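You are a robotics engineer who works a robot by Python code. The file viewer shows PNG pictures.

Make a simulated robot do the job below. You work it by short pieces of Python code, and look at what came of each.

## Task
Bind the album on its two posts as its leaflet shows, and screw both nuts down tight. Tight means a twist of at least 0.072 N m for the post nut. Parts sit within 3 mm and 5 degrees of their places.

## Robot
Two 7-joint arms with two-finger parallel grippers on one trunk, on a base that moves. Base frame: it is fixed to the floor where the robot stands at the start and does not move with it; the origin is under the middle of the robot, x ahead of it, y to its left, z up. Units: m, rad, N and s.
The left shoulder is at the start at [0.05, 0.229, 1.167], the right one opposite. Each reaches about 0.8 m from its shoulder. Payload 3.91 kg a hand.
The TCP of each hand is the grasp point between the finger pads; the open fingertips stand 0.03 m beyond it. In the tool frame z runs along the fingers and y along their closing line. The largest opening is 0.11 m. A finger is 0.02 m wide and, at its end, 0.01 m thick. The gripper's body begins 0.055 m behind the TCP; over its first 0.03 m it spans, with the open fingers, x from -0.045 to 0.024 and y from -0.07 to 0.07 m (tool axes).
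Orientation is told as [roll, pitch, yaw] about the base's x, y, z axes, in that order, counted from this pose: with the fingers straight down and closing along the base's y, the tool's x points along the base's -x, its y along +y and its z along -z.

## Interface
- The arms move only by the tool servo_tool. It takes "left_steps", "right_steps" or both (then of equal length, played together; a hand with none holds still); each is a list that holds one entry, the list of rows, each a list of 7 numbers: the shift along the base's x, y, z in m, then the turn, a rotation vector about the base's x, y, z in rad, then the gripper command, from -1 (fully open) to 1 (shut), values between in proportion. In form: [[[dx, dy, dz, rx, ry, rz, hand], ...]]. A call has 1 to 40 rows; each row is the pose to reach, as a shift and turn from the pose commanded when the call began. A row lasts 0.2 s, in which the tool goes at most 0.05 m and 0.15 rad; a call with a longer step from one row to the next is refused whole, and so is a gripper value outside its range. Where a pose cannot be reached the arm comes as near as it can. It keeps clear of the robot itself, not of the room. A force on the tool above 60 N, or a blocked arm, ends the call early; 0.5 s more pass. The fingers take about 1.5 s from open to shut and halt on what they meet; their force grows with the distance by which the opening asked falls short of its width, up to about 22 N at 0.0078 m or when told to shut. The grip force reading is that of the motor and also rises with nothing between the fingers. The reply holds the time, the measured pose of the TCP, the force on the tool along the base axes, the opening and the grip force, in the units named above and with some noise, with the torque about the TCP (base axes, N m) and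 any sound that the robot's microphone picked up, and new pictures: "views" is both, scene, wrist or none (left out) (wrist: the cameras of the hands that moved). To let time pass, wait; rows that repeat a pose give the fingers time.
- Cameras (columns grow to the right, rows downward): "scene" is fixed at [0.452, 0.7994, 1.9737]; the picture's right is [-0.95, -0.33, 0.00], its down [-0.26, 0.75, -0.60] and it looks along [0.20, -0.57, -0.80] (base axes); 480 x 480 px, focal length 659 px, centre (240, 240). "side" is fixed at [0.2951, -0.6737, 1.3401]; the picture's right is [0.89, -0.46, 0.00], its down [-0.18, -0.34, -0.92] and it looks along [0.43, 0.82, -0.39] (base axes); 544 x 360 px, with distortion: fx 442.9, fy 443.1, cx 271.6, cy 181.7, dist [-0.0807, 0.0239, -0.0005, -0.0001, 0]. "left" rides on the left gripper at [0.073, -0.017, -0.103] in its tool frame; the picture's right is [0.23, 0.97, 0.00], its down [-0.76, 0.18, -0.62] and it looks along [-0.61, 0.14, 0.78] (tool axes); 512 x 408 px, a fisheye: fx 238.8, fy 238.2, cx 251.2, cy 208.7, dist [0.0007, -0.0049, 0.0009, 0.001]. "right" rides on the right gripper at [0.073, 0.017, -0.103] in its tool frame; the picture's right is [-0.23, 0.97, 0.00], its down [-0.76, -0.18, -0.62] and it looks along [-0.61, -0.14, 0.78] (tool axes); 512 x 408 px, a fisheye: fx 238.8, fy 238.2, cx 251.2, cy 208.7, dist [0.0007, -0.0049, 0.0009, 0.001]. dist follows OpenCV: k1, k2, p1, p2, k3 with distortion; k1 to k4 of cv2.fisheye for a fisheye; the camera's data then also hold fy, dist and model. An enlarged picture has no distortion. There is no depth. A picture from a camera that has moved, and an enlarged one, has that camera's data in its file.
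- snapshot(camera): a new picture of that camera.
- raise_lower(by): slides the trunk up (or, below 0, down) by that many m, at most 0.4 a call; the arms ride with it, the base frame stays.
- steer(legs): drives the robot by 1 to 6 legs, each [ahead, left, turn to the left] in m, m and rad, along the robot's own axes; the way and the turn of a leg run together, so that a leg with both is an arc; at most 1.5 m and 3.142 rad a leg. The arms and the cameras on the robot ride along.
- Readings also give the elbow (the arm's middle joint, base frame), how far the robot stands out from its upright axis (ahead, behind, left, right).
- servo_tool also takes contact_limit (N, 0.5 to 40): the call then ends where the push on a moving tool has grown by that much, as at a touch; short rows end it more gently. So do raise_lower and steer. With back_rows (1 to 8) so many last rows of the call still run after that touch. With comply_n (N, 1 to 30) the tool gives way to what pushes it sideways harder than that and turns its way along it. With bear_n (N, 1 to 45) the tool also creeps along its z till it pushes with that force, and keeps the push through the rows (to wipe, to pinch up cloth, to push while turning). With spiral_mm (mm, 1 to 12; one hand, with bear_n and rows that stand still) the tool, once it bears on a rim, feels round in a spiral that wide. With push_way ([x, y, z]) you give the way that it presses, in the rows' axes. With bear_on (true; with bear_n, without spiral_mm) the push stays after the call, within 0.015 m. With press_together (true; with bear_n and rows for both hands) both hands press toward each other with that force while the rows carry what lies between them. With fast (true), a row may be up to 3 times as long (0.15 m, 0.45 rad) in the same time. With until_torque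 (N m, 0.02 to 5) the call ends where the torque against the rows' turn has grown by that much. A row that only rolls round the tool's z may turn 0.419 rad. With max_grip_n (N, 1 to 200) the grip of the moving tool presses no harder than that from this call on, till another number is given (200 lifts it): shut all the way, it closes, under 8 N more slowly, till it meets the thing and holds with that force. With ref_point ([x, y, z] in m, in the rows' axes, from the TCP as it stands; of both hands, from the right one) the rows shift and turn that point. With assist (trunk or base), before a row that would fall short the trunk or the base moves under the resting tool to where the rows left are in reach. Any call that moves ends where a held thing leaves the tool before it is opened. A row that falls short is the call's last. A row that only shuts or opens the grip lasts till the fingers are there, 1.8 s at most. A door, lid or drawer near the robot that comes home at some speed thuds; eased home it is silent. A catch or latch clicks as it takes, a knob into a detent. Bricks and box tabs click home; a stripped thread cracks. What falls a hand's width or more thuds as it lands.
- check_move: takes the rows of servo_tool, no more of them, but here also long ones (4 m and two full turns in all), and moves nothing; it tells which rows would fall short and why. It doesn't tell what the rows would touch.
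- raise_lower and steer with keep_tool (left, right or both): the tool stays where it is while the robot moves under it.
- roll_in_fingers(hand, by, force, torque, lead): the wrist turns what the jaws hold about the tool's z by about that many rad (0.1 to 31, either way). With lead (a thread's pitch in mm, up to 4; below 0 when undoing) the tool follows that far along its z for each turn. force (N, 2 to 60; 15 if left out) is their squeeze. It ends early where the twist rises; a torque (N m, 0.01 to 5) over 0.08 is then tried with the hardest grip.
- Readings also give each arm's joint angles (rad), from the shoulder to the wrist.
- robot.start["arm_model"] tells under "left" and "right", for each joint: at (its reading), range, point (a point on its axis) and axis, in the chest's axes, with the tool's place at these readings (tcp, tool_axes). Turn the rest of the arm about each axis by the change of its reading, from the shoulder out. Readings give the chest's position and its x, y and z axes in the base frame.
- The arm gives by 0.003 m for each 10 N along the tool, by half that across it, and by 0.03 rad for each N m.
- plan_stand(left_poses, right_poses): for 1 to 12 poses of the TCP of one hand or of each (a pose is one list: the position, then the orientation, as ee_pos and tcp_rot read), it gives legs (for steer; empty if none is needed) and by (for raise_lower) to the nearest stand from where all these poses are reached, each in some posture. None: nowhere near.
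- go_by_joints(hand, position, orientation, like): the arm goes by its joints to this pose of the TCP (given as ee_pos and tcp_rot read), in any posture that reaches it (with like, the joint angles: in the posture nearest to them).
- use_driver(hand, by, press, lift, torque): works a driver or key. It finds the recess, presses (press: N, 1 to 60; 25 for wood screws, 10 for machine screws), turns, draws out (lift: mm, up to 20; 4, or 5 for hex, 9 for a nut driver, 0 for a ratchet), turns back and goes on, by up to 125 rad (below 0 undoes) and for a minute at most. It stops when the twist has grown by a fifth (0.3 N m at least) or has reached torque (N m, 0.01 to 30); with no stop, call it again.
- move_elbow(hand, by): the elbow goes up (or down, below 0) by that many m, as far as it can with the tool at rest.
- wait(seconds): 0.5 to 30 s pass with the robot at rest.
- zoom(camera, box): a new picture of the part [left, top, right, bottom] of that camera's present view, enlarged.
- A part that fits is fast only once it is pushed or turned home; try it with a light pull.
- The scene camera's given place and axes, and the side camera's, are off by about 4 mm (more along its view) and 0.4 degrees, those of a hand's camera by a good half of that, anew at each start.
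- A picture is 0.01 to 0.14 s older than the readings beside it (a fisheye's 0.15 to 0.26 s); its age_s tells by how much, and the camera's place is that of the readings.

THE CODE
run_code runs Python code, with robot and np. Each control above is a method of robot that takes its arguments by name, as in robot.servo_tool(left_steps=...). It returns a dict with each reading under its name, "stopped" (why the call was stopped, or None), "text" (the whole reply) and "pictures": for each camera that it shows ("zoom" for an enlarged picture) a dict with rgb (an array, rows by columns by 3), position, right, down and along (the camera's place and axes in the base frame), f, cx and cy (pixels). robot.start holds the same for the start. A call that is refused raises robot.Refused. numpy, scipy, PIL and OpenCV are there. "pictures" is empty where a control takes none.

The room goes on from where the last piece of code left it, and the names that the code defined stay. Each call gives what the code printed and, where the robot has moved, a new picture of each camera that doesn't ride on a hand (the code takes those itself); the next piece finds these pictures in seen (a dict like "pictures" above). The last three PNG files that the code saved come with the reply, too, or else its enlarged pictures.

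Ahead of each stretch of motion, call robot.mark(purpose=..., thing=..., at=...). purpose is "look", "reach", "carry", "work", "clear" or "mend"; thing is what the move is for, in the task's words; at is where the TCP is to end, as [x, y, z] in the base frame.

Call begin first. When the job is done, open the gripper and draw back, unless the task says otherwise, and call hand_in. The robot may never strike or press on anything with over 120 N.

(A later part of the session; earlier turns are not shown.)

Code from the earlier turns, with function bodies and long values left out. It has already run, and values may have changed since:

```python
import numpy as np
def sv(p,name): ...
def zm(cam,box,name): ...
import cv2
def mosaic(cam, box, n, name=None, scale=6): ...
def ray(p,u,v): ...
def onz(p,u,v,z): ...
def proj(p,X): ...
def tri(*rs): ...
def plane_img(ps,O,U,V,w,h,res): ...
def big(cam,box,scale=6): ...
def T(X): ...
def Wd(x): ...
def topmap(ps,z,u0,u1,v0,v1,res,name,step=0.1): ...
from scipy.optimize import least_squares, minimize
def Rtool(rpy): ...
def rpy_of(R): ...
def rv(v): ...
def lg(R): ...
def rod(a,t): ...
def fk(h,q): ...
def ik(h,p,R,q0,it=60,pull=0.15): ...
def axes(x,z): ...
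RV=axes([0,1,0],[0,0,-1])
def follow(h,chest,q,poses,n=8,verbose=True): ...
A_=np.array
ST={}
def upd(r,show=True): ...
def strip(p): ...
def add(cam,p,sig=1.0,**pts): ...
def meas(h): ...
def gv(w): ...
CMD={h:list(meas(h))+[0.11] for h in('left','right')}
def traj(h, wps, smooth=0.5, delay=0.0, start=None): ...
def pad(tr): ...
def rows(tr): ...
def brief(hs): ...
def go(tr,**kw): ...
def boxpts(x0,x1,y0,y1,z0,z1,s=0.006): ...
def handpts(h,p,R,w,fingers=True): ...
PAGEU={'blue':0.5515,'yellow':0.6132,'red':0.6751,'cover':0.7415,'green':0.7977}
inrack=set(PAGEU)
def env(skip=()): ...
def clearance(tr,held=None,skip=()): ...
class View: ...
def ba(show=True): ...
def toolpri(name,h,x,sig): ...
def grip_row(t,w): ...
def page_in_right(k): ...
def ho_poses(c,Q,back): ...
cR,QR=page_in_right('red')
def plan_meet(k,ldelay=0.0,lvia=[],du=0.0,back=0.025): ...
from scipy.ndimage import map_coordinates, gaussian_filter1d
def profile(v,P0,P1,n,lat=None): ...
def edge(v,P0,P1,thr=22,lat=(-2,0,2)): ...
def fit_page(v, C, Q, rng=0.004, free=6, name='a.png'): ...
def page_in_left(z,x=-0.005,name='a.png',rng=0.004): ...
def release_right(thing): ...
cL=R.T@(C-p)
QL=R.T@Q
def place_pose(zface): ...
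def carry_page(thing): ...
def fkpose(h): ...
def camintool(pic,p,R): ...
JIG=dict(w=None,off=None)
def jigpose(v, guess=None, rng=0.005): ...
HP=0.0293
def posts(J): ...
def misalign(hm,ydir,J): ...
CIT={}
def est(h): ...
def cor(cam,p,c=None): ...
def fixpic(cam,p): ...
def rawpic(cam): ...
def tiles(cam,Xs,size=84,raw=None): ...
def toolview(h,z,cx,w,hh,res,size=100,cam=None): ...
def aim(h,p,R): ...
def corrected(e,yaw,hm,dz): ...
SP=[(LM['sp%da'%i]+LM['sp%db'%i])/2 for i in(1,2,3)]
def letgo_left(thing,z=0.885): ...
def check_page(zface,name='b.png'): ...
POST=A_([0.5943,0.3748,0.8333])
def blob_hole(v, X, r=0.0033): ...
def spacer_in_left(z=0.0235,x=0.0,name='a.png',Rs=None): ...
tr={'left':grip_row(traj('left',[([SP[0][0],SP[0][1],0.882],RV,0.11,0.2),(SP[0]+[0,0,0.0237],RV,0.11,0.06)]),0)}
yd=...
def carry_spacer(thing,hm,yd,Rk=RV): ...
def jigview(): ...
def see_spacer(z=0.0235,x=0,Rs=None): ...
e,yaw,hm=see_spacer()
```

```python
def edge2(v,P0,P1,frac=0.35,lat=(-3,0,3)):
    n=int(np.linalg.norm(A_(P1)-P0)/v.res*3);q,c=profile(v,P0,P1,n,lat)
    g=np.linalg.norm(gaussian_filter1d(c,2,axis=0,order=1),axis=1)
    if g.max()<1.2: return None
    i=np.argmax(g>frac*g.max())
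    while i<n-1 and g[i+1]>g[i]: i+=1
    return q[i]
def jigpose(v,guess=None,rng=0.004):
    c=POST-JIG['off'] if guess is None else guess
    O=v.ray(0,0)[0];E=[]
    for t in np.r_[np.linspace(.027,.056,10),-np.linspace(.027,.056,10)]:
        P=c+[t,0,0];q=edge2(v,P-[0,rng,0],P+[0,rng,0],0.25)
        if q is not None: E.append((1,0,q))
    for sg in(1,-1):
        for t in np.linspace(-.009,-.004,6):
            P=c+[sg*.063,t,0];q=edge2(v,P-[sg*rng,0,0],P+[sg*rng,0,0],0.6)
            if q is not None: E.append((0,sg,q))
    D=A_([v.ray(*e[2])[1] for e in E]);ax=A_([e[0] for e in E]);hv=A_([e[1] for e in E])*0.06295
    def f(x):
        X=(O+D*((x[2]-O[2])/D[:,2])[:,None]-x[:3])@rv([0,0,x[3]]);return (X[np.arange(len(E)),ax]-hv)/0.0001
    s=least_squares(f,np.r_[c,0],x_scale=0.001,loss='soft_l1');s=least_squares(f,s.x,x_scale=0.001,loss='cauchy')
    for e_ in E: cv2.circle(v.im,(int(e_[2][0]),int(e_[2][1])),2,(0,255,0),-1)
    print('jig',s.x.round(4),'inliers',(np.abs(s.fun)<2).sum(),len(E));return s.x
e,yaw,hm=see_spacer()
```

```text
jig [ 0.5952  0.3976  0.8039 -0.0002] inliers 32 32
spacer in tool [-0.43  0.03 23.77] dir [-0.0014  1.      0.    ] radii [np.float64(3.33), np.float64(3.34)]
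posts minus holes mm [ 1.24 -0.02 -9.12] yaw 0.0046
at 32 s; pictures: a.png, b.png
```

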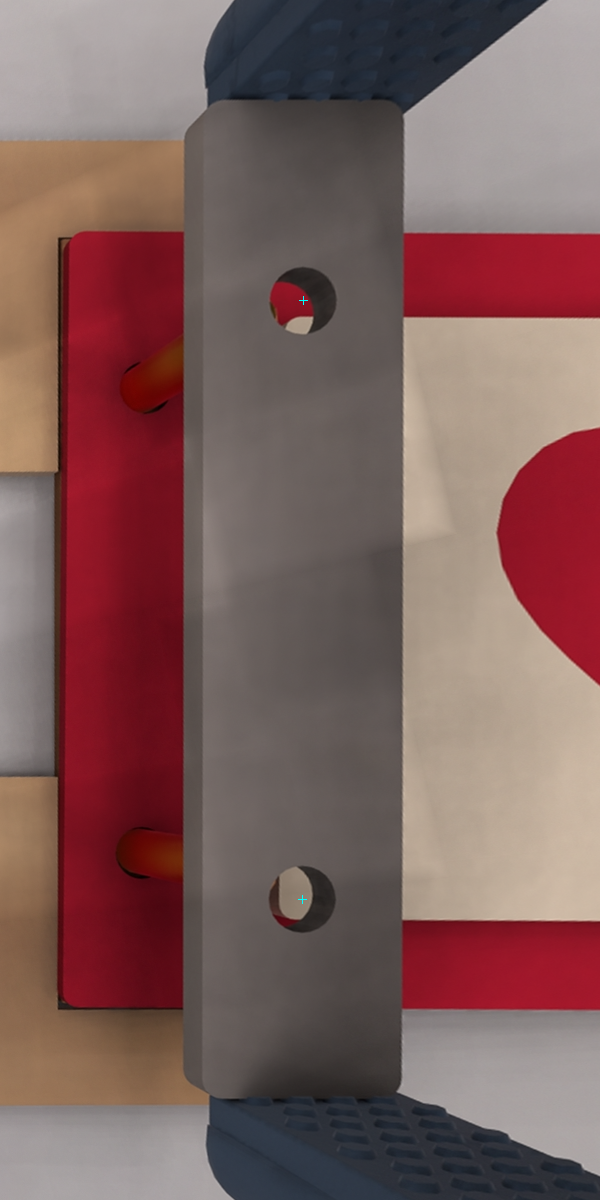

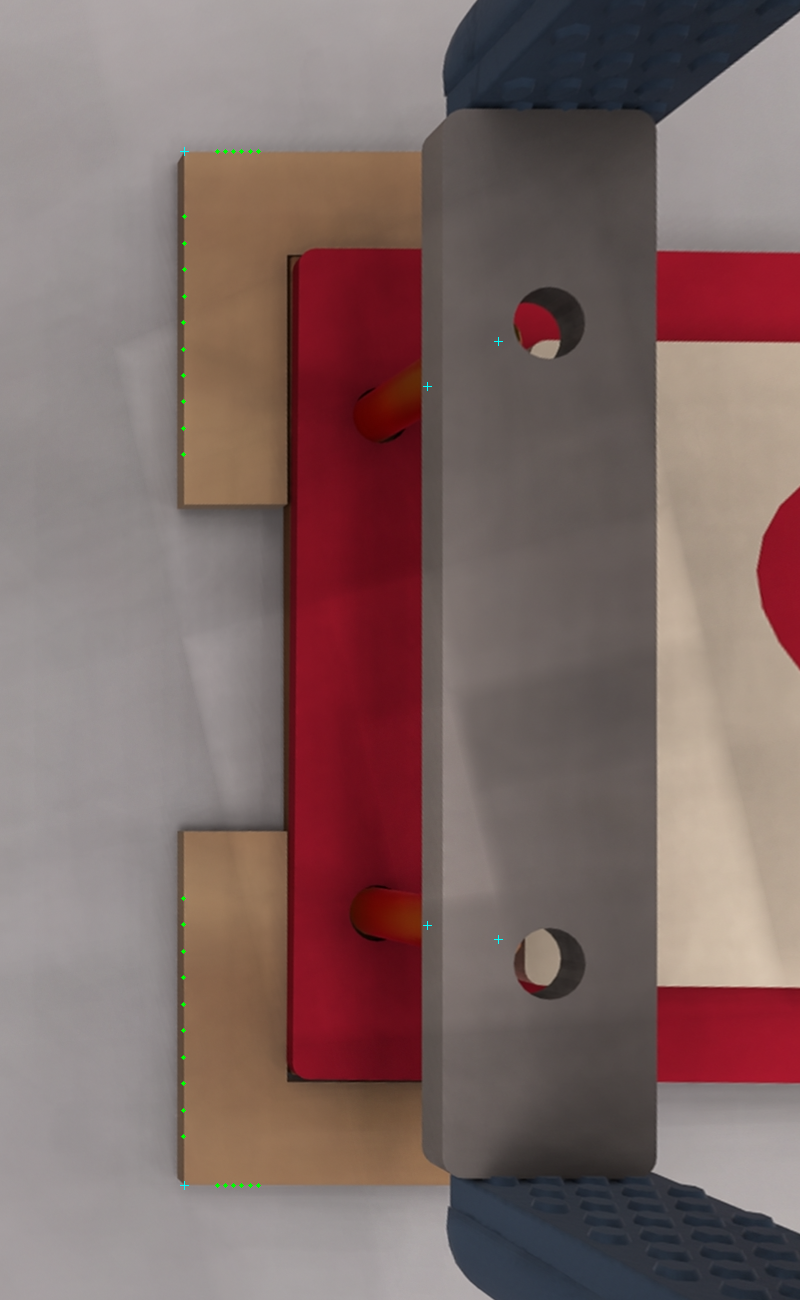

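```python
def slide_down(e,yaw,hm,top,thick,gap=0.0006,limit=5):
    # top: final height of the part's face above the base
    p1,R1_=corrected(e,yaw,hm,min(0,e[2]+thick+0.003));p2,_=corrected(e,yaw,hm,e[2]-HP+top+gap)
    return go({'left':traj('left',[(p1,R1_,0,0.012),(p2,R1_,0,0.022)],smooth=0.2)},contact_limit=limit)
r=slide_down(e,yaw,hm,0.006,0.004,gap=0.0009)
vj=jigview();J=jigpose(vj);vj.save('a.png',posts(J)[1:])
if not r['stopped']:
    letgo_left('first spacer');vj=jigview();J=jigpose(vj);vj.save('b.png',[posts(J)[0]+[s*.05,t*.01,-HP+.006] for s in(1,-1) for t in(1,-1)])
```

```text
STOP None ["left joints allow a turn about the tool's z of: [2.793, -3.316]"]
  left t 34.5 p [0.5951 0.3732 0.8347] dp [-0.4 -2.   0.2] dr [-0.     0.008  0.001] F [-0.1 -0.5  1.8] M [-0.   -0.11  0.  ] w 0.0995 12.9
jig [ 0.5948  0.3977  0.8022 -0.    ] inliers 32 32
STOP None ["left joints allow a turn about the tool's z of: [2.793, -3.316]"]
  left t 36.4 p [0.5947 0.3734 0.8853] dp [-0.8 -1.8  0.3] dr [ 0.001  0.007 -0.001] F [-0.7 -0.5  0.4] M [-0.01 -0.   -0.01] w 0.1099 0.0
jig [ 0.5947  0.3975  0.8039 -0.0005] inliers 32 32
at 36 s; pictures: scene, side, a.png, b.png
```

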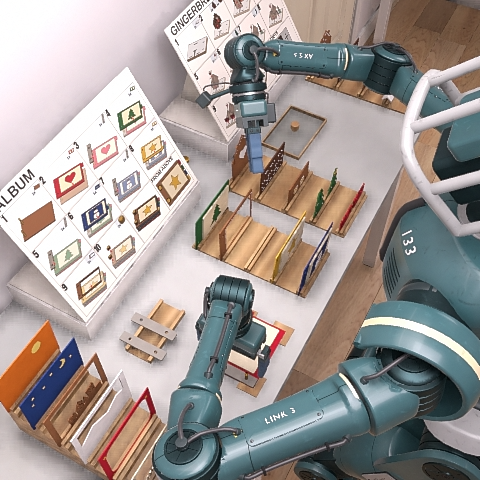

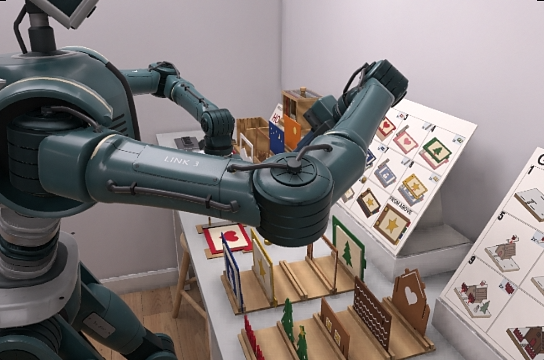

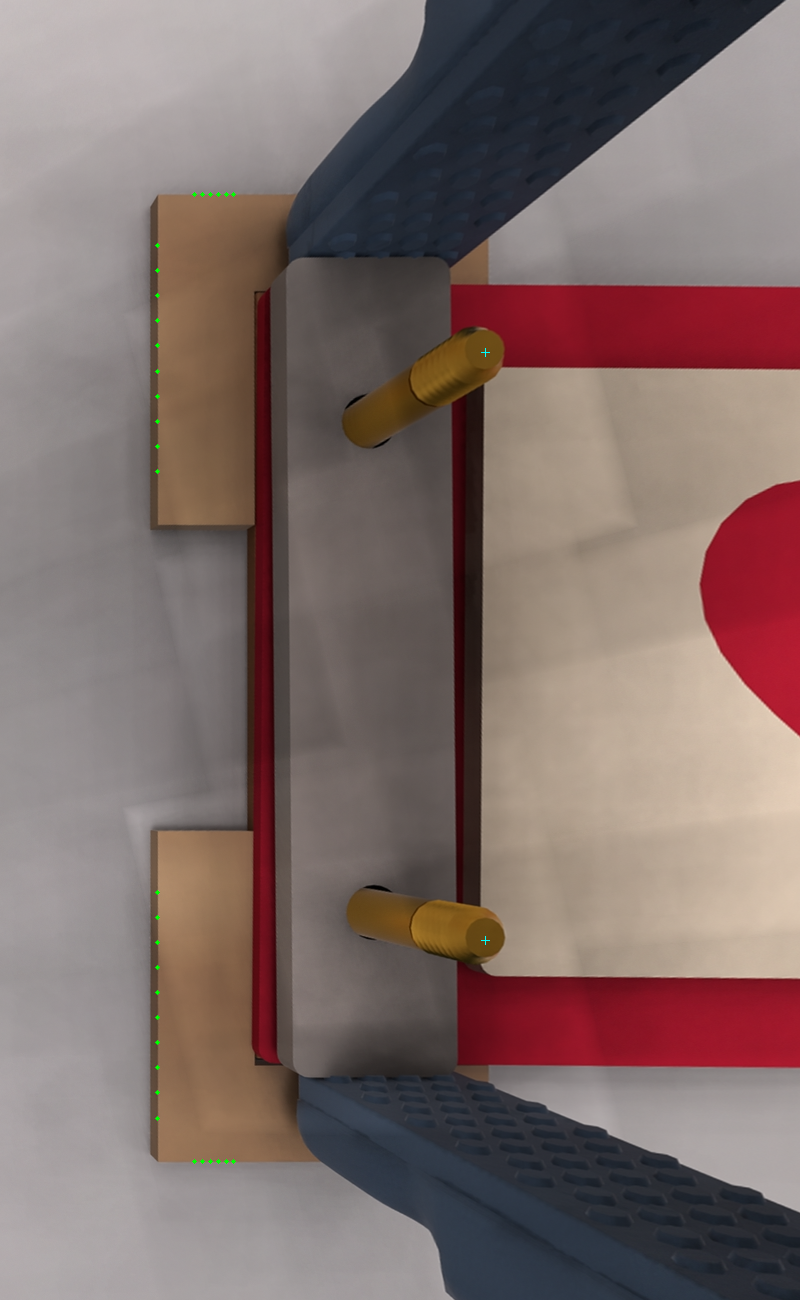

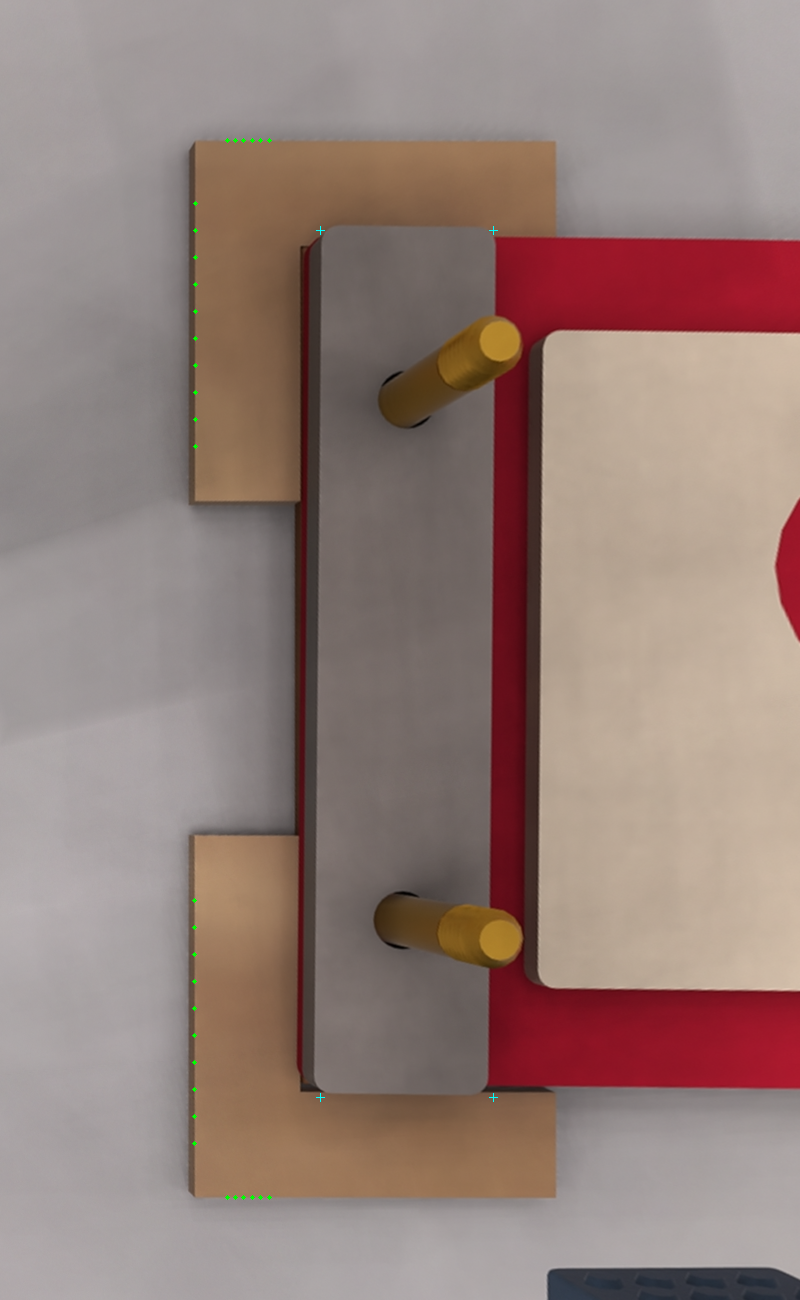

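```python
POST=A_([0.5949,0.3747,0.8332])
PAGEU.update(blue=0.5514,yellow=0.6134,cover=0.7423,green=0.7988)
def pinch(k,thing,lean=0.055,off=-0.0012,depth=0.911):
    R=rv([0,-lean,0])@RV;p=A_([PAGEU[k]+off,0.055,depth])
    tr={'right':grip_row(traj('right',[(p-R[:,2]*0.075,R,0.032,0.2),(p-R[:,2]*0.02,R,0.03,0.13),(p,R,0.024,0.08)]),0.0)}
    if clearance(tr,skip=(k,)).min()>0.012:
        robot.mark(purpose='reach',thing=thing,at=Wd(p).tolist());return go(tr)
def meet(k,thing,ldelay=0.0,back=0.022):
    pR,RR,pL,RL=ho_poses(cR,QR,back)
    p,R,_=CMD['right'];pl=CMD['left'][0]
    tr={'right':traj('right',[(p-R[:,2]*0.02,None,0,0.06),(p-R[:,2]*0.125,None,0,0.2),(pR,RR,0,0.2)]),
        'left':traj('left',[(pL-RL[:,2]*0.05,RL,0.11,0.2),(pL,RL,0.11,0.1)],delay=ldelay)}
    pts=boxpts(-.005,.001,-.078,.07,-.05,.05)@QR.T+cR
    print(len(tr['right']),len(tr['left']))
    if clearance(tr,('right',pts),skip=(k,)).min()>0.011:
        robot.mark(purpose='carry',thing=thing,at=Wd(pR).tolist());r=go(tr);inrack.discard(k);return r
r=pinch('green','green tree page')
sv(rawpic('right'),'b.png')
zn2=zm('right',[340,130,440,230],'c.png');zn2_pose=(CMD['right'][0].copy(),meas('right')[1])
cR=A_([0.035,0.002,0.0555]);QR=RV.T
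```

```text
hands [99 99 99 99 99 99 99 99 99 99 99 99 99 99 99 99]
  L-env [61 61 61 61 61 61 61 61 61 61 61 61 61 61 61 61]
  R-env [99 99 99 99 93 86 81 72 61 49 35 27 26 24 24 36]
  every row is in reach
STOP None ["right joints allow a turn about the tool's z of: [4.014, -2.269]"]
  right t 40.2 p [0.7979 0.0564 0.9107] dp [ 0.3  1.4 -0.3] dr [ 0.001  0.004 -0.006] F [ 0.7  0.1 -0.3] M [0.01 0.01 0.  ] w 0.005 22.1
at 40 s; pictures: scene, side, b.png, c.png
```

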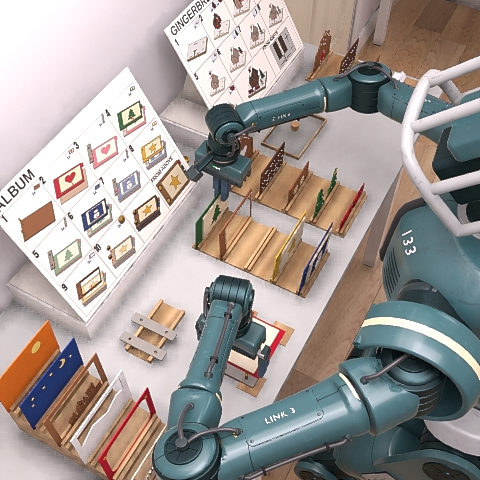

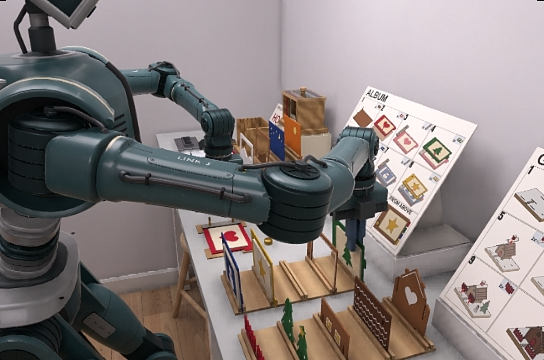

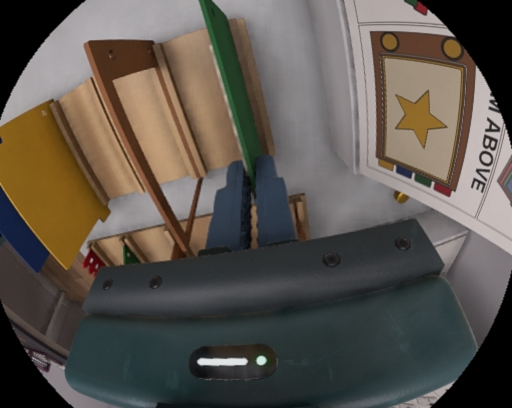

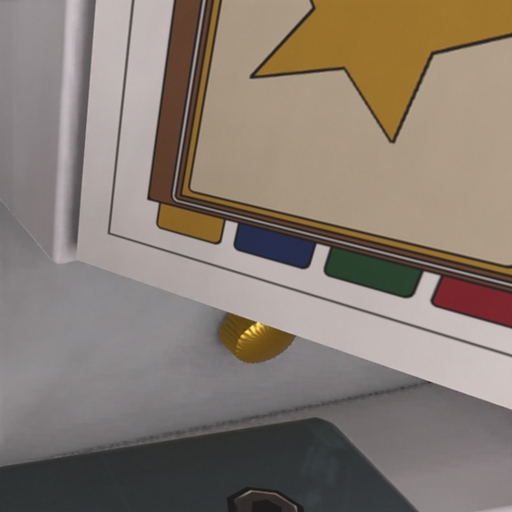

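```python
SG=big('scene',[170,90,290,220]);sv(SG,'b.png');DG=big('side',[300,110,410,260]);sv(DG,'c.png')
r=meet('green','green tree page')
if r: C,Q=page_in_left(0.052)
```

```text
16 14
  hands [99 99 99 99 99 99 99 99 91 65 49 41 23 15 15 16]
  L-env [65 77 94 99 99 99 99 99 99 99 99 90 82 79 79 79]
  R-env [36 37 42 50 49 40 28 21 26 33 40 49 47 48 52 54]
  every row is in reach
STOP None ["left joints allow a turn about the tool's z of: [3.84, -4.712]", "right joints allow a turn about the tool's z of: [3.316, -3.316]"]
  right t 43.8 p [0.6856 0.109  1.0418] dp [ 1.3 -1.4 -0.8] dr [ 0.     0.008 -0.008] F [-0.4 -0.8 -0.9] M [-0.02 -0.    0.  ] w 0.0049 21.4
  left t 43.8 p [0.6689 0.1931 1.0345] dp [-1.3 -0.4 -0.3] dr [ 0.009  0.004 -0.003] F [ 0.7 -0.3 -0.5] M [-0.01  0.02  0.01] w 0.1099 0.1
inliers 83 of 85 rms mm 0.027
in tool [-5.02  1.74 52.16] rot [-0.0289  0.0041 -0.0069]
at 44 s; pictures: scene, side, b.png, c.png, a.png
```

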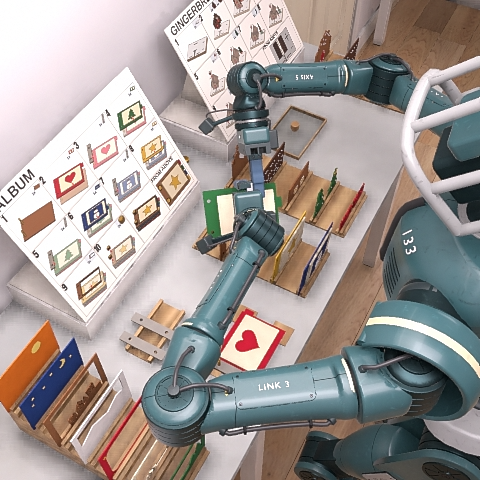

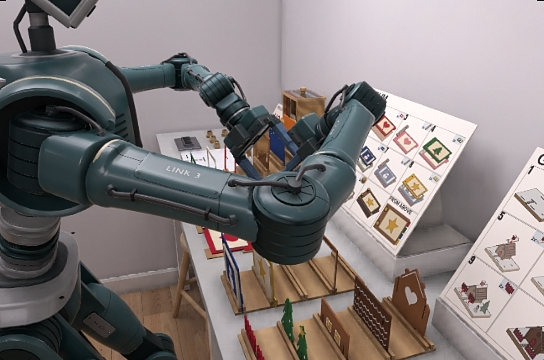

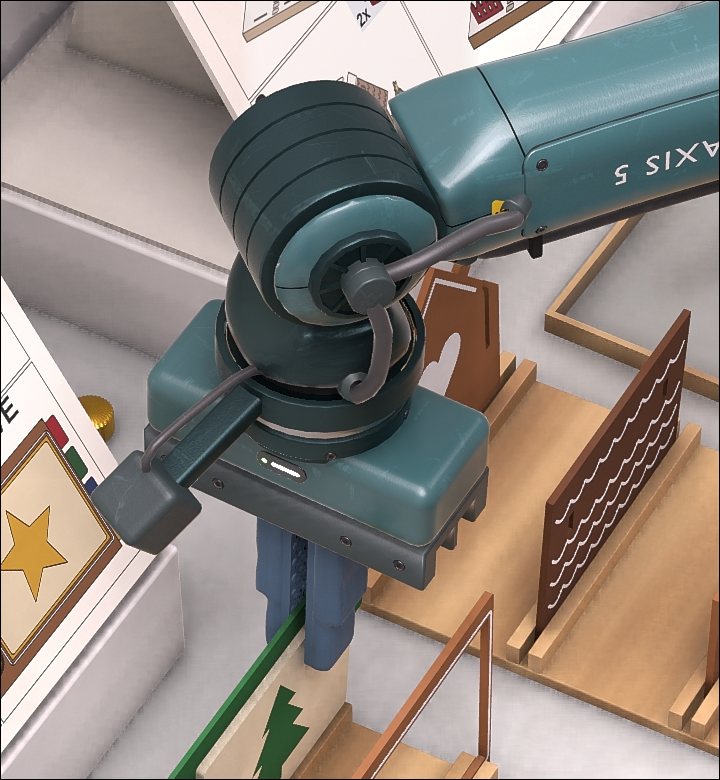

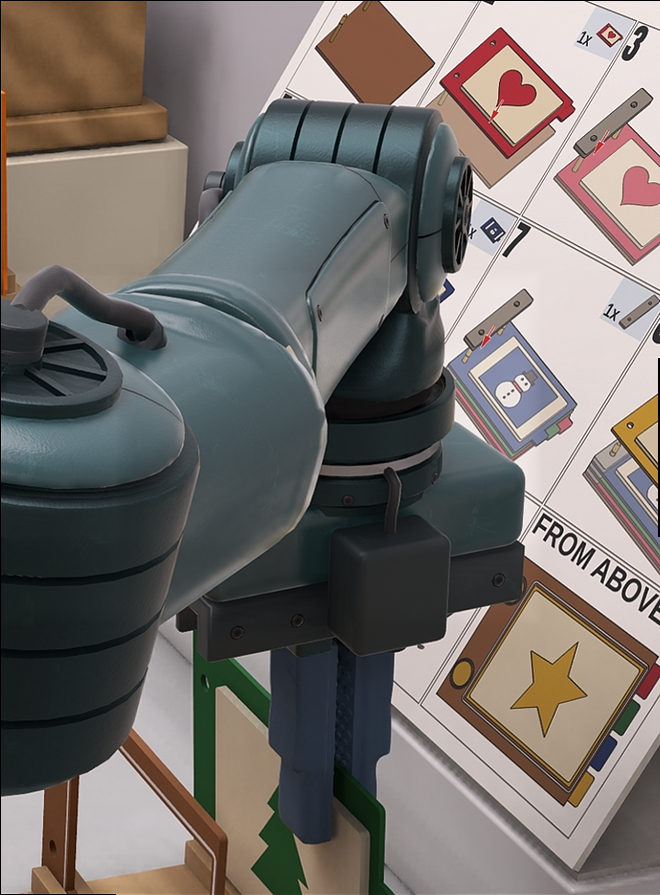

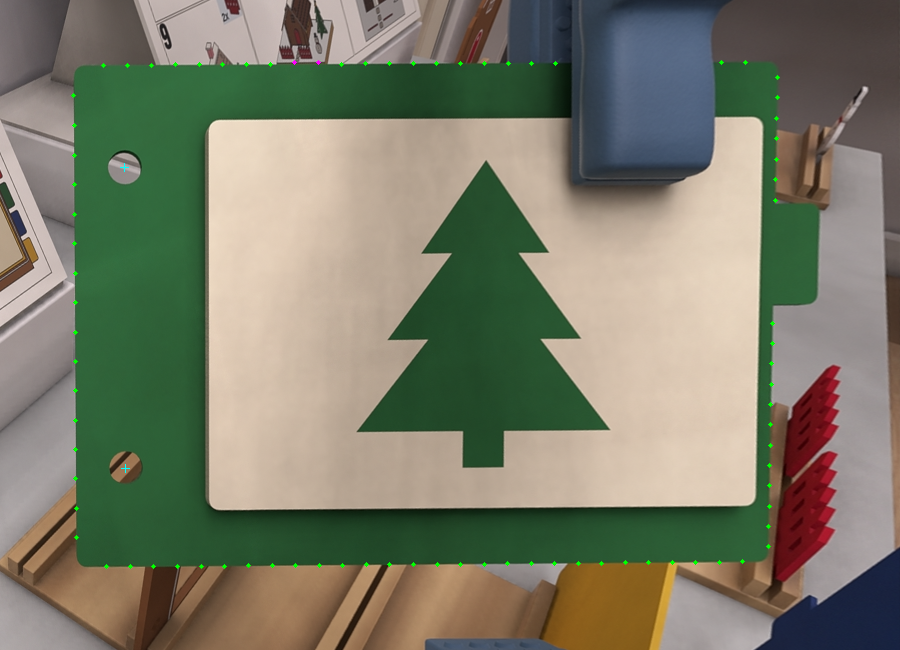

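```python
def take_left(thing,C,Q,z=0.0238):
    pt,Rt=aim('left',C-Q@A_([-0.005,0,z]),Q)
    tr={'left':grip_row(traj('left',[(pt,Rt,0.11,0.06)],smooth=0.4),0.0)}
    robot.mark(purpose='reach',thing=thing,at=Wd(pt).tolist())
    r=go(tr);C,Q=page_in_left(z);p,R=est('left');c=R.T@(C-p)
    return (not r['stopped']) and 0.097<ST['left_grip_width']<0.102 and 0.02<c[2]<0.026
def place_pose(zface):
    R=RV@QL.T;return A_([POST[0],POST[1]-0.06,zface])-R@cL,R
def carry_page(thing):
    ph,Rh=place_pose(POST[2]+0.0075)
    tr={'left':traj('left',[(ph+[0,0,0.05],Rh,0,0.2),(ph,Rh,0,0.08)])}
    c=clearance(tr,('left',boxpts(-.078,.07,-.05,.05,0,.002)@QL.T+cL))
    if c.min()>0.012:
        robot.mark(purpose='carry',thing=thing,at=Wd(ph-[0,0,0.02]).tolist())
        return go(tr)
def see_page():
    vj=jigview();J=jigpose(vj);C,Q=page_in_left(cL[2],cL[0],rng=0.003);hm=C+Q[:,0]*.06;e,yaw=misalign(hm,Q[:,1],J);print('tilt',lg(Q@RV.T).round(4));vj.save('b.png',posts(J)[1:]);return e,yaw,hm
def pass_and_carry(thing,C,Q):
    global cL,QL
    if not take_left(thing,C,Q): return None
    release_right(thing);C,Q=page_in_left(0.0238,rng=0.003);p,R=est('left');cL=R.T@(C-p);QL=R.T@Q
    if carry_page(thing): return see_page()
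e,yaw,hm=pass_and_carry('green tree page',C,Q)
```

```text
STOP None ["left joints allow a turn about the tool's z of: [3.84, -4.712]"]
  left t 45.9 p [0.6816 0.1758 1.0161] dp [-1.7 -0.6 -0.3] dr [ 0.01   0.01  -0.004] F [-0.5 -0.7  0. ] M [ 0.01 -0.02  0.02] w 0.0992 14.1
inliers 59 of 64 rms mm 0.034
in tool [-5.31 -0.23 23.59] rot [-0.0076 -0.0108  0.0014]
STOP None ["right joints allow a turn about the tool's z of: [3.316, -3.316]"]
  right t 47.7 p [0.7061 0.0846 1.0789] dp [ 1.2  0.6 -0.8] dr [ 0.     0.008 -0.007] F [-0.2 -0.4  0.4] M [-0.01 -0.04  0.  ] w 0.0296 0.1
inliers 68 of 71 rms mm 0.041
in tool [-5.3  -0.29 23.64] rot [-0.0111 -0.011   0.0013]
  hands [30 40 55 61 72 87 99 99 99 99 99 99 99 99 99]
  L-env [52 47 41 40 39 36 36 38 49 64 73 75 75 75 75]
  R-env [99 99 99 99 99 99 99 99 99 99 99 99 99 99 99]
  every row is in reach
STOP None ["left joints allow a turn about the tool's z of: [2.793, -3.316]"]
  left t 51.2 p [0.596  0.32   0.8636] dp [ 0.5  0.2 -0.8] dr [ 0.     0.011 -0.005] F [ 0.3  0.  -0.7] M [-0.04 -0.02 -0.03] w 0.0992 14.2
jig [ 0.595   0.3971  0.8033 -0.0035] inliers 32 32
inliers 67 of 68 rms mm 0.031
in tool [-5.33 -0.26 23.64] rot [-0.0084 -0.0098  0.0015]
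posts minus holes mm [ 0.1  -0.38 -8.15] yaw 0.0012
tilt [ 0.0012  0.0136 -0.0047]
at 51 s; pictures: scene, side, a.png, b.png
```

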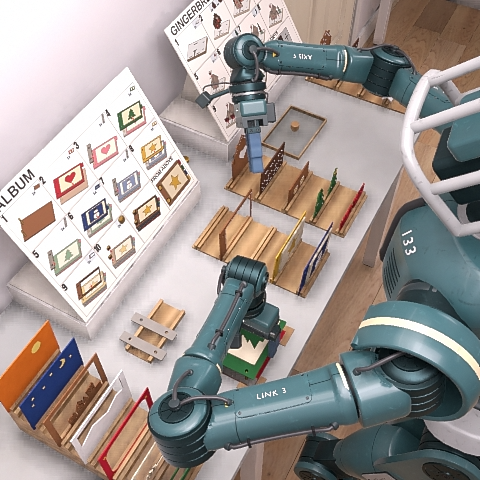

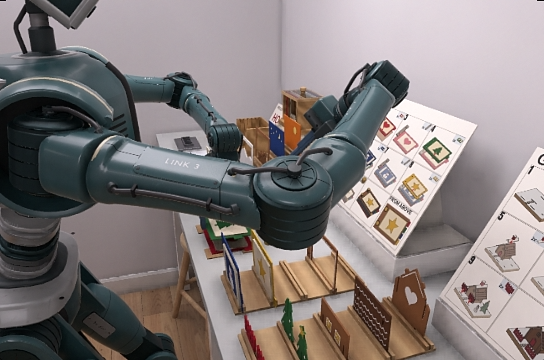

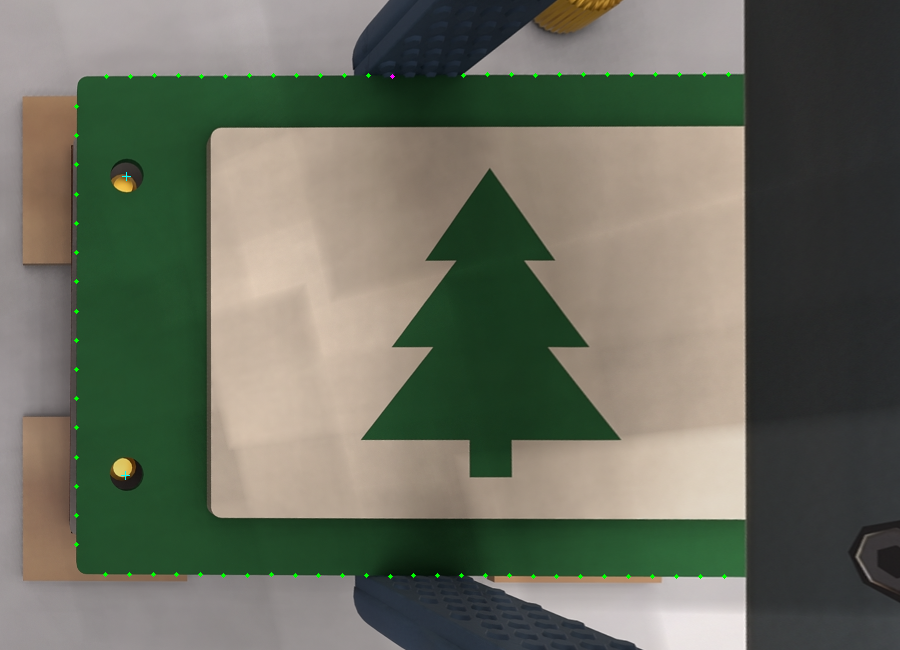

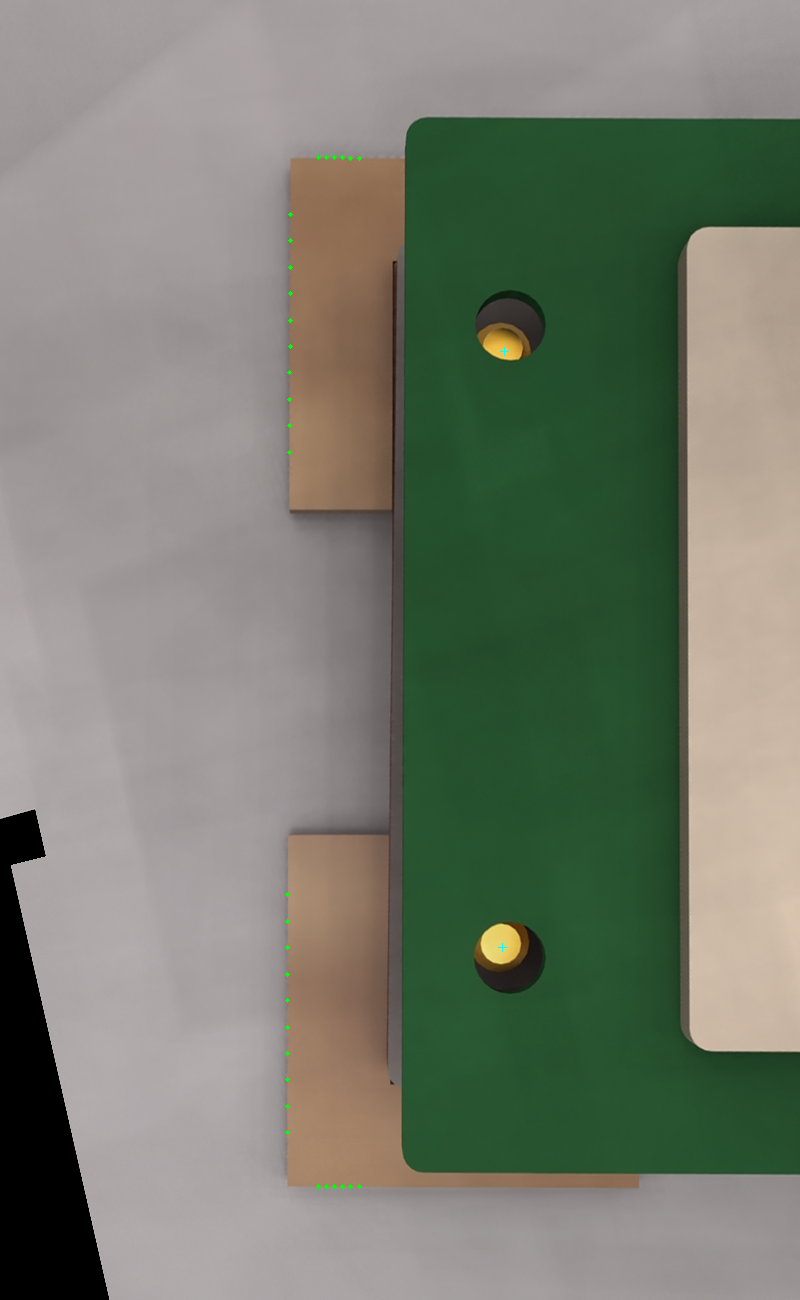

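```python
r=slide_down(e+[0.0003,0.0001,0],yaw,hm,0.008,0.002,gap=0.0012)
e,yaw,hm=see_page()
if e[2]>0.017:
    letgo_left('green tree page');J=check_page(0.812)
```

```text
STOP None ["left joints allow a turn about the tool's z of: [2.967, -3.491]"]
  left t 53.3 p [0.5967 0.3177 0.8376] dp [ 0.8 -1.7  1.5] dr [-0.001  0.009 -0.005] F [-0.1  0.6  1.1] M [ 0.08 -0.01  0.06] w 0.0992 14.4
jig [ 0.5947  0.3973  0.8032 -0.0016] inliers 32 32
inliers 61 of 69 rms mm 0.036
in tool [-5.3  -0.22 23.6 ] rot [-0.0063 -0.01    0.0017]
posts minus holes mm [-0.6   0.06 20.05] yaw 0.0023
tilt [-0.      0.0137 -0.0039]
STOP None ["left joints allow a turn about the tool's z of: [2.793, -3.142]"]
  left t 54.9 p [0.5947 0.3194 0.8848] dp [-1.2 -0.  -0.2] dr [-0.001  0.009 -0.003] F [0.  0.3 0. ] M [ 0.04 -0.    0.04] w 0.1099 0.0
jig [ 0.5949  0.397   0.8051 -0.0012] inliers 32 32
inliers 90 of 92 rms mm 0.036
face above base mm 8.0 tilt [0.0009 0.0005 0.0002] xy [  0.9  -0.1 -21.2]
at 55 s; pictures: scene, side, a.png, b.png
```

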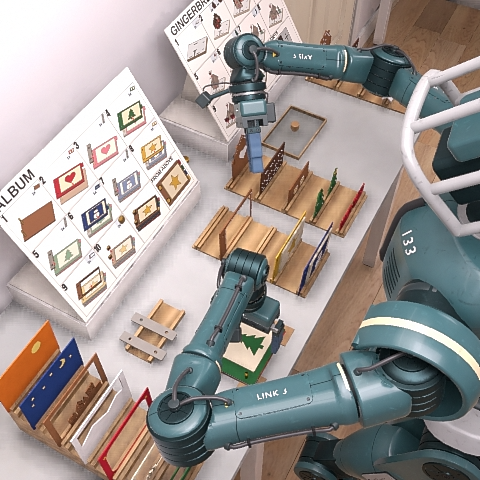

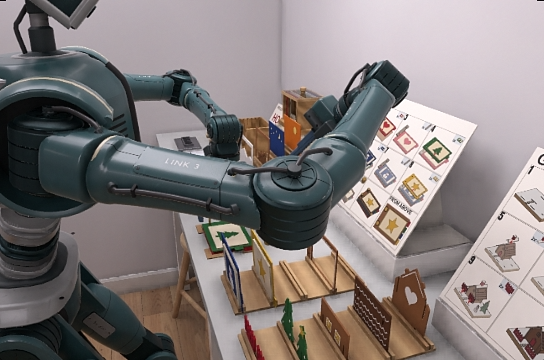

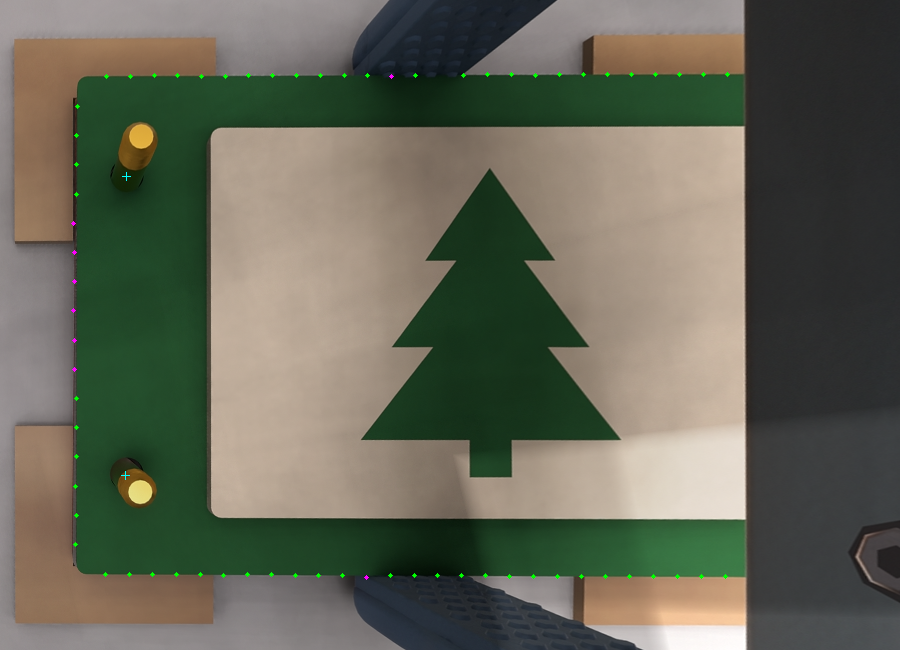

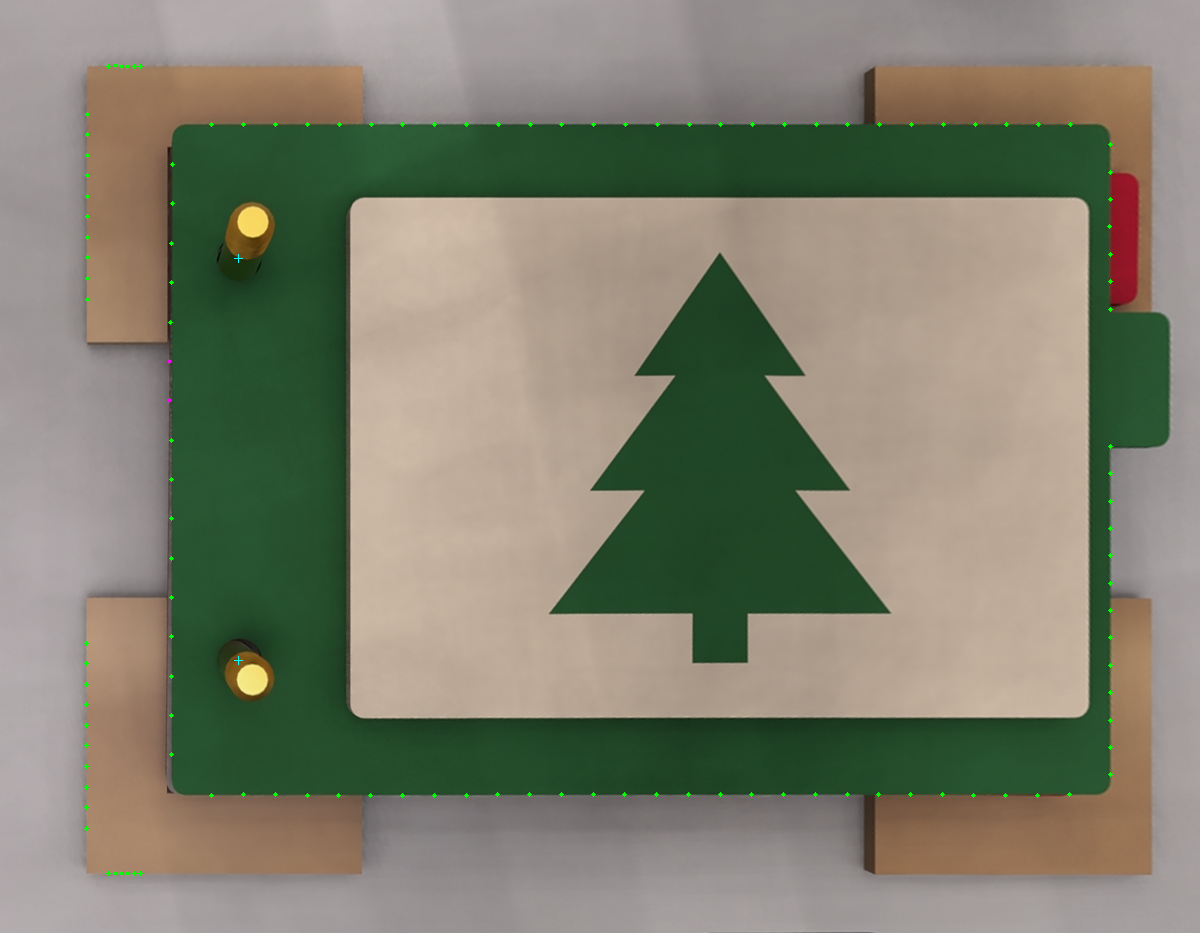

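```python
def fetch_spacer(i,thing,Rk=RV,z=0.0242):
    pg=SP[i]-Rk[:,2]*z
    tr={'left':grip_row(traj('left',[(pg+[0,0,0.04],Rk,0.11,0.2),(pg,Rk,0.11,0.06)]),0)}
    if clearance(tr).min()>0.010:
        robot.mark(purpose='reach',thing=thing,at=Wd(pg).tolist());return go(tr)
r=fetch_spacer(1,'second spacer')
if r and ST['left_grip_width']>0.097:
    hm,yd=spacer_in_left(0.0242)
    carry_spacer('second spacer',hm,yd)
    e,yaw,hm=see_spacer(0.0242)
```

```text
hands [99 99 99 99 99 99 99 99 99 99 99 99]
  L-env [99 98 82 71 58 44 28 25 25 25 25 42]
  R-env [99 99 99 99 99 99 99 99 99 99 99 99]
  every row is in reach
STOP None ["left joints allow a turn about the tool's z of: [2.094, -3.84]"]
  left t 58.5 p [0.7775 0.3677 0.8428] dp [-0.5 -0.5 -0.8] dr [-0.001  0.011 -0.   ] F [0.1 0.9 0.5] M [-0.01 -0.05 -0.01] w 0.0997 13.2
spacer in tool [-1.44  0.   24.07] dir [ 0.0037  1.     -0.    ] radii [np.float64(3.34), np.float64(3.33)]
  hands [99 99 99 99 99 99 99 99 99 99 99]
  L-env [44 44 43 42 47 48 56 54 52 49 48]
  R-env [99 99 99 99 99 99 99 99 99 99 99]
  every row is in reach
STOP None ["left joints allow a turn about the tool's z of: [2.793, -3.316]"]
  left t 61.0 p [0.5943 0.3744 0.8652] dp [-0.6 -1.7 -1.1] dr [-0.001  0.011 -0.   ] F [-0.3 -0.2 -0.6] M [-0.05  0.   -0.04] w 0.0997 13.6
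jig [0.5953 0.3976 0.8027 0.0008] inliers 32 32
spacer in tool [-1.44  0.   24.07] dir [0.0038 1.     0.    ] radii [np.float64(3.34), np.float64(3.32)]
posts minus holes mm [  0.79   0.07 -10.22] yaw -0.0026
at 61 s; pictures: scene, side, a.png, b.png
```

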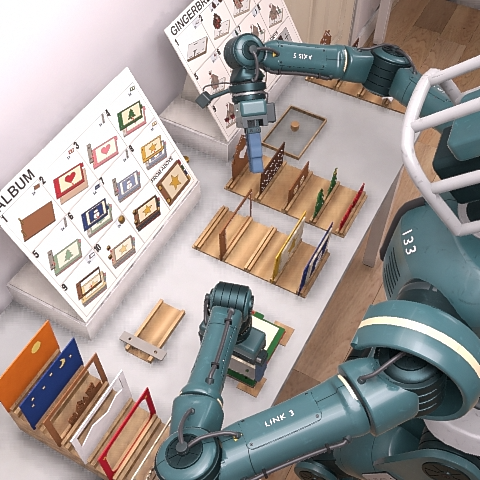

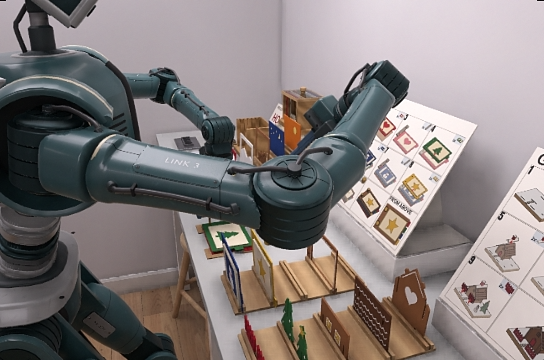

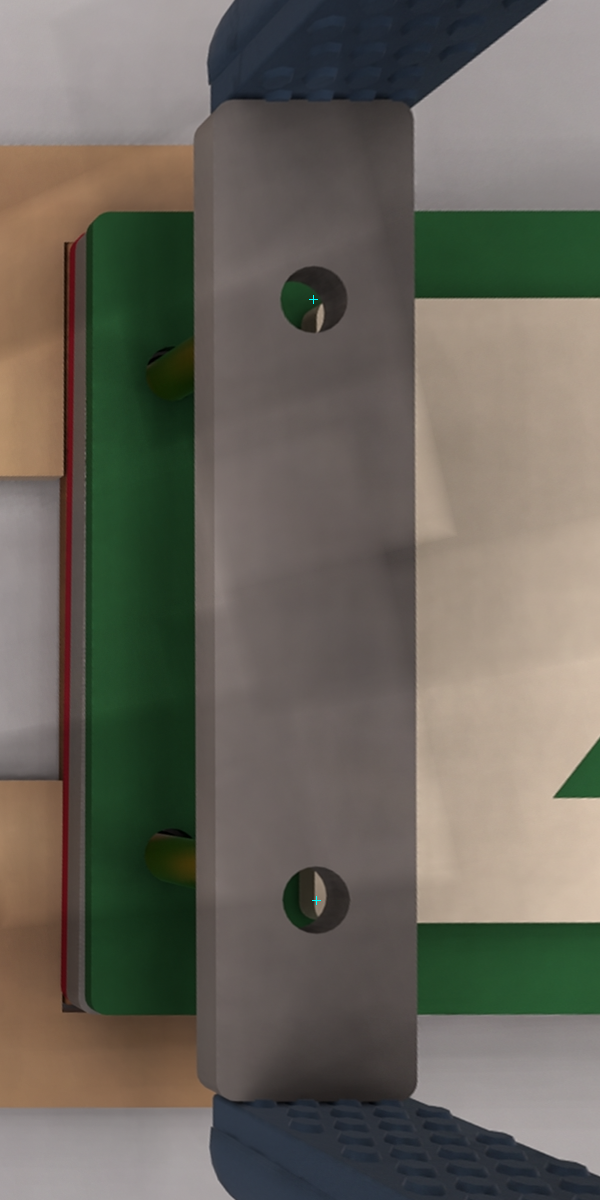

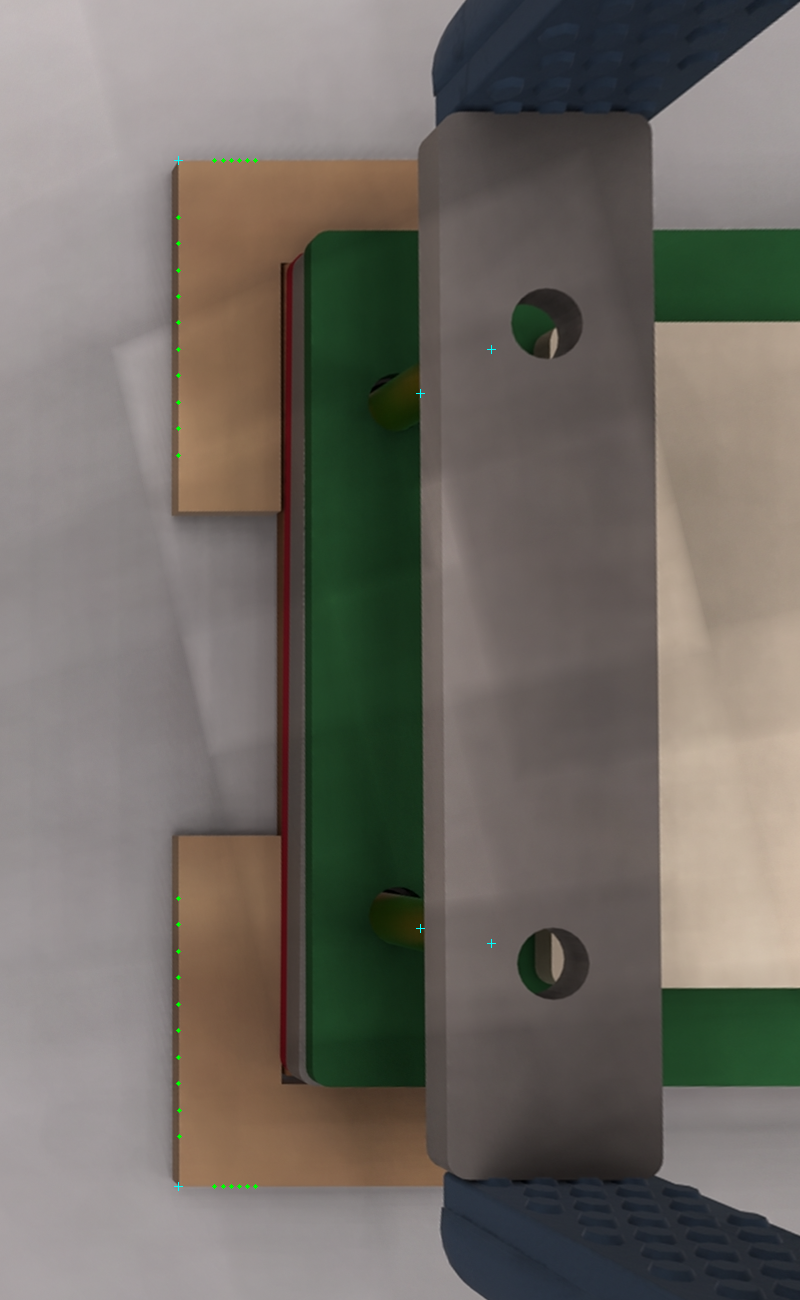

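```python
def check_spacer(top):
    vj=jigview();J=jigpose(vj);vj.save('b.png',[posts(J)[0]+[s*.05,t*.01,-HP+top] for s in(1,-1) for t in(1,-1)])
r=slide_down(e,yaw,hm,0.012,0.004,gap=0.0022)
if not r['stopped']:
    letgo_left('second spacer');check_spacer(0.012)
    r=pinch('blue','blue snowman page');sv(rawpic('right'),'c.png')
```

```text
STOP stopped in row 5 (left hand): the force on the tool changed by as much as was asked; the commanded pose now lies on the row's line, as far along as the tool got ["left joints allow a turn about the tool's z of: [2.793, -3.316]", "stopped in row 5 (left hand): the force on the tool changed by as much as was asked; the commanded pose now lies on the row's line, as far along as the tool got"]
  left t 62.5 p [0.5965 0.3756 0.8606] dp [0. 0. 0.] dr [0. 0. 0.] F [-0.5 -0.7 -0.2] M [-0.01  0.01  0.01] w 0.0997 12.9
at 62 s; pictures: scene, side
```

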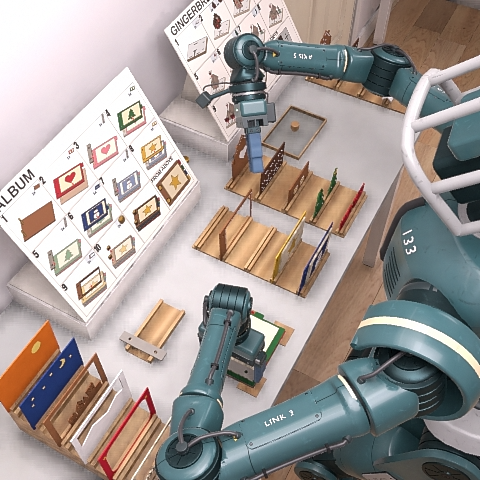

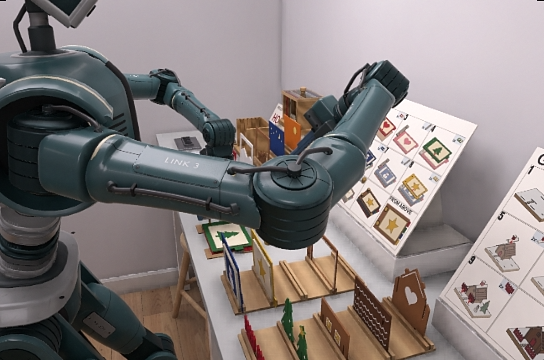

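```python
e,yaw,hm=see_spacer(0.0242)
print(ST['left_joint angles'],lg(meas('left')[1]@RV.T))
```

```text
jig [0.5951 0.3966 0.8042 0.0008] inliers 32 32
spacer in tool [-1.44  0.   24.08] dir [0.0038 1.     0.    ] radii [np.float64(3.34), np.float64(3.33)]
posts minus holes mm [-0.95 -0.35 -3.02] yaw -0.0027
[1.33, 0.918, -1.726, 2.155, 1.264, -1.372, -0.291] [-0.0009978   0.0110002  -0.00040289]
at 62 s; pictures: a.png, b.png
```

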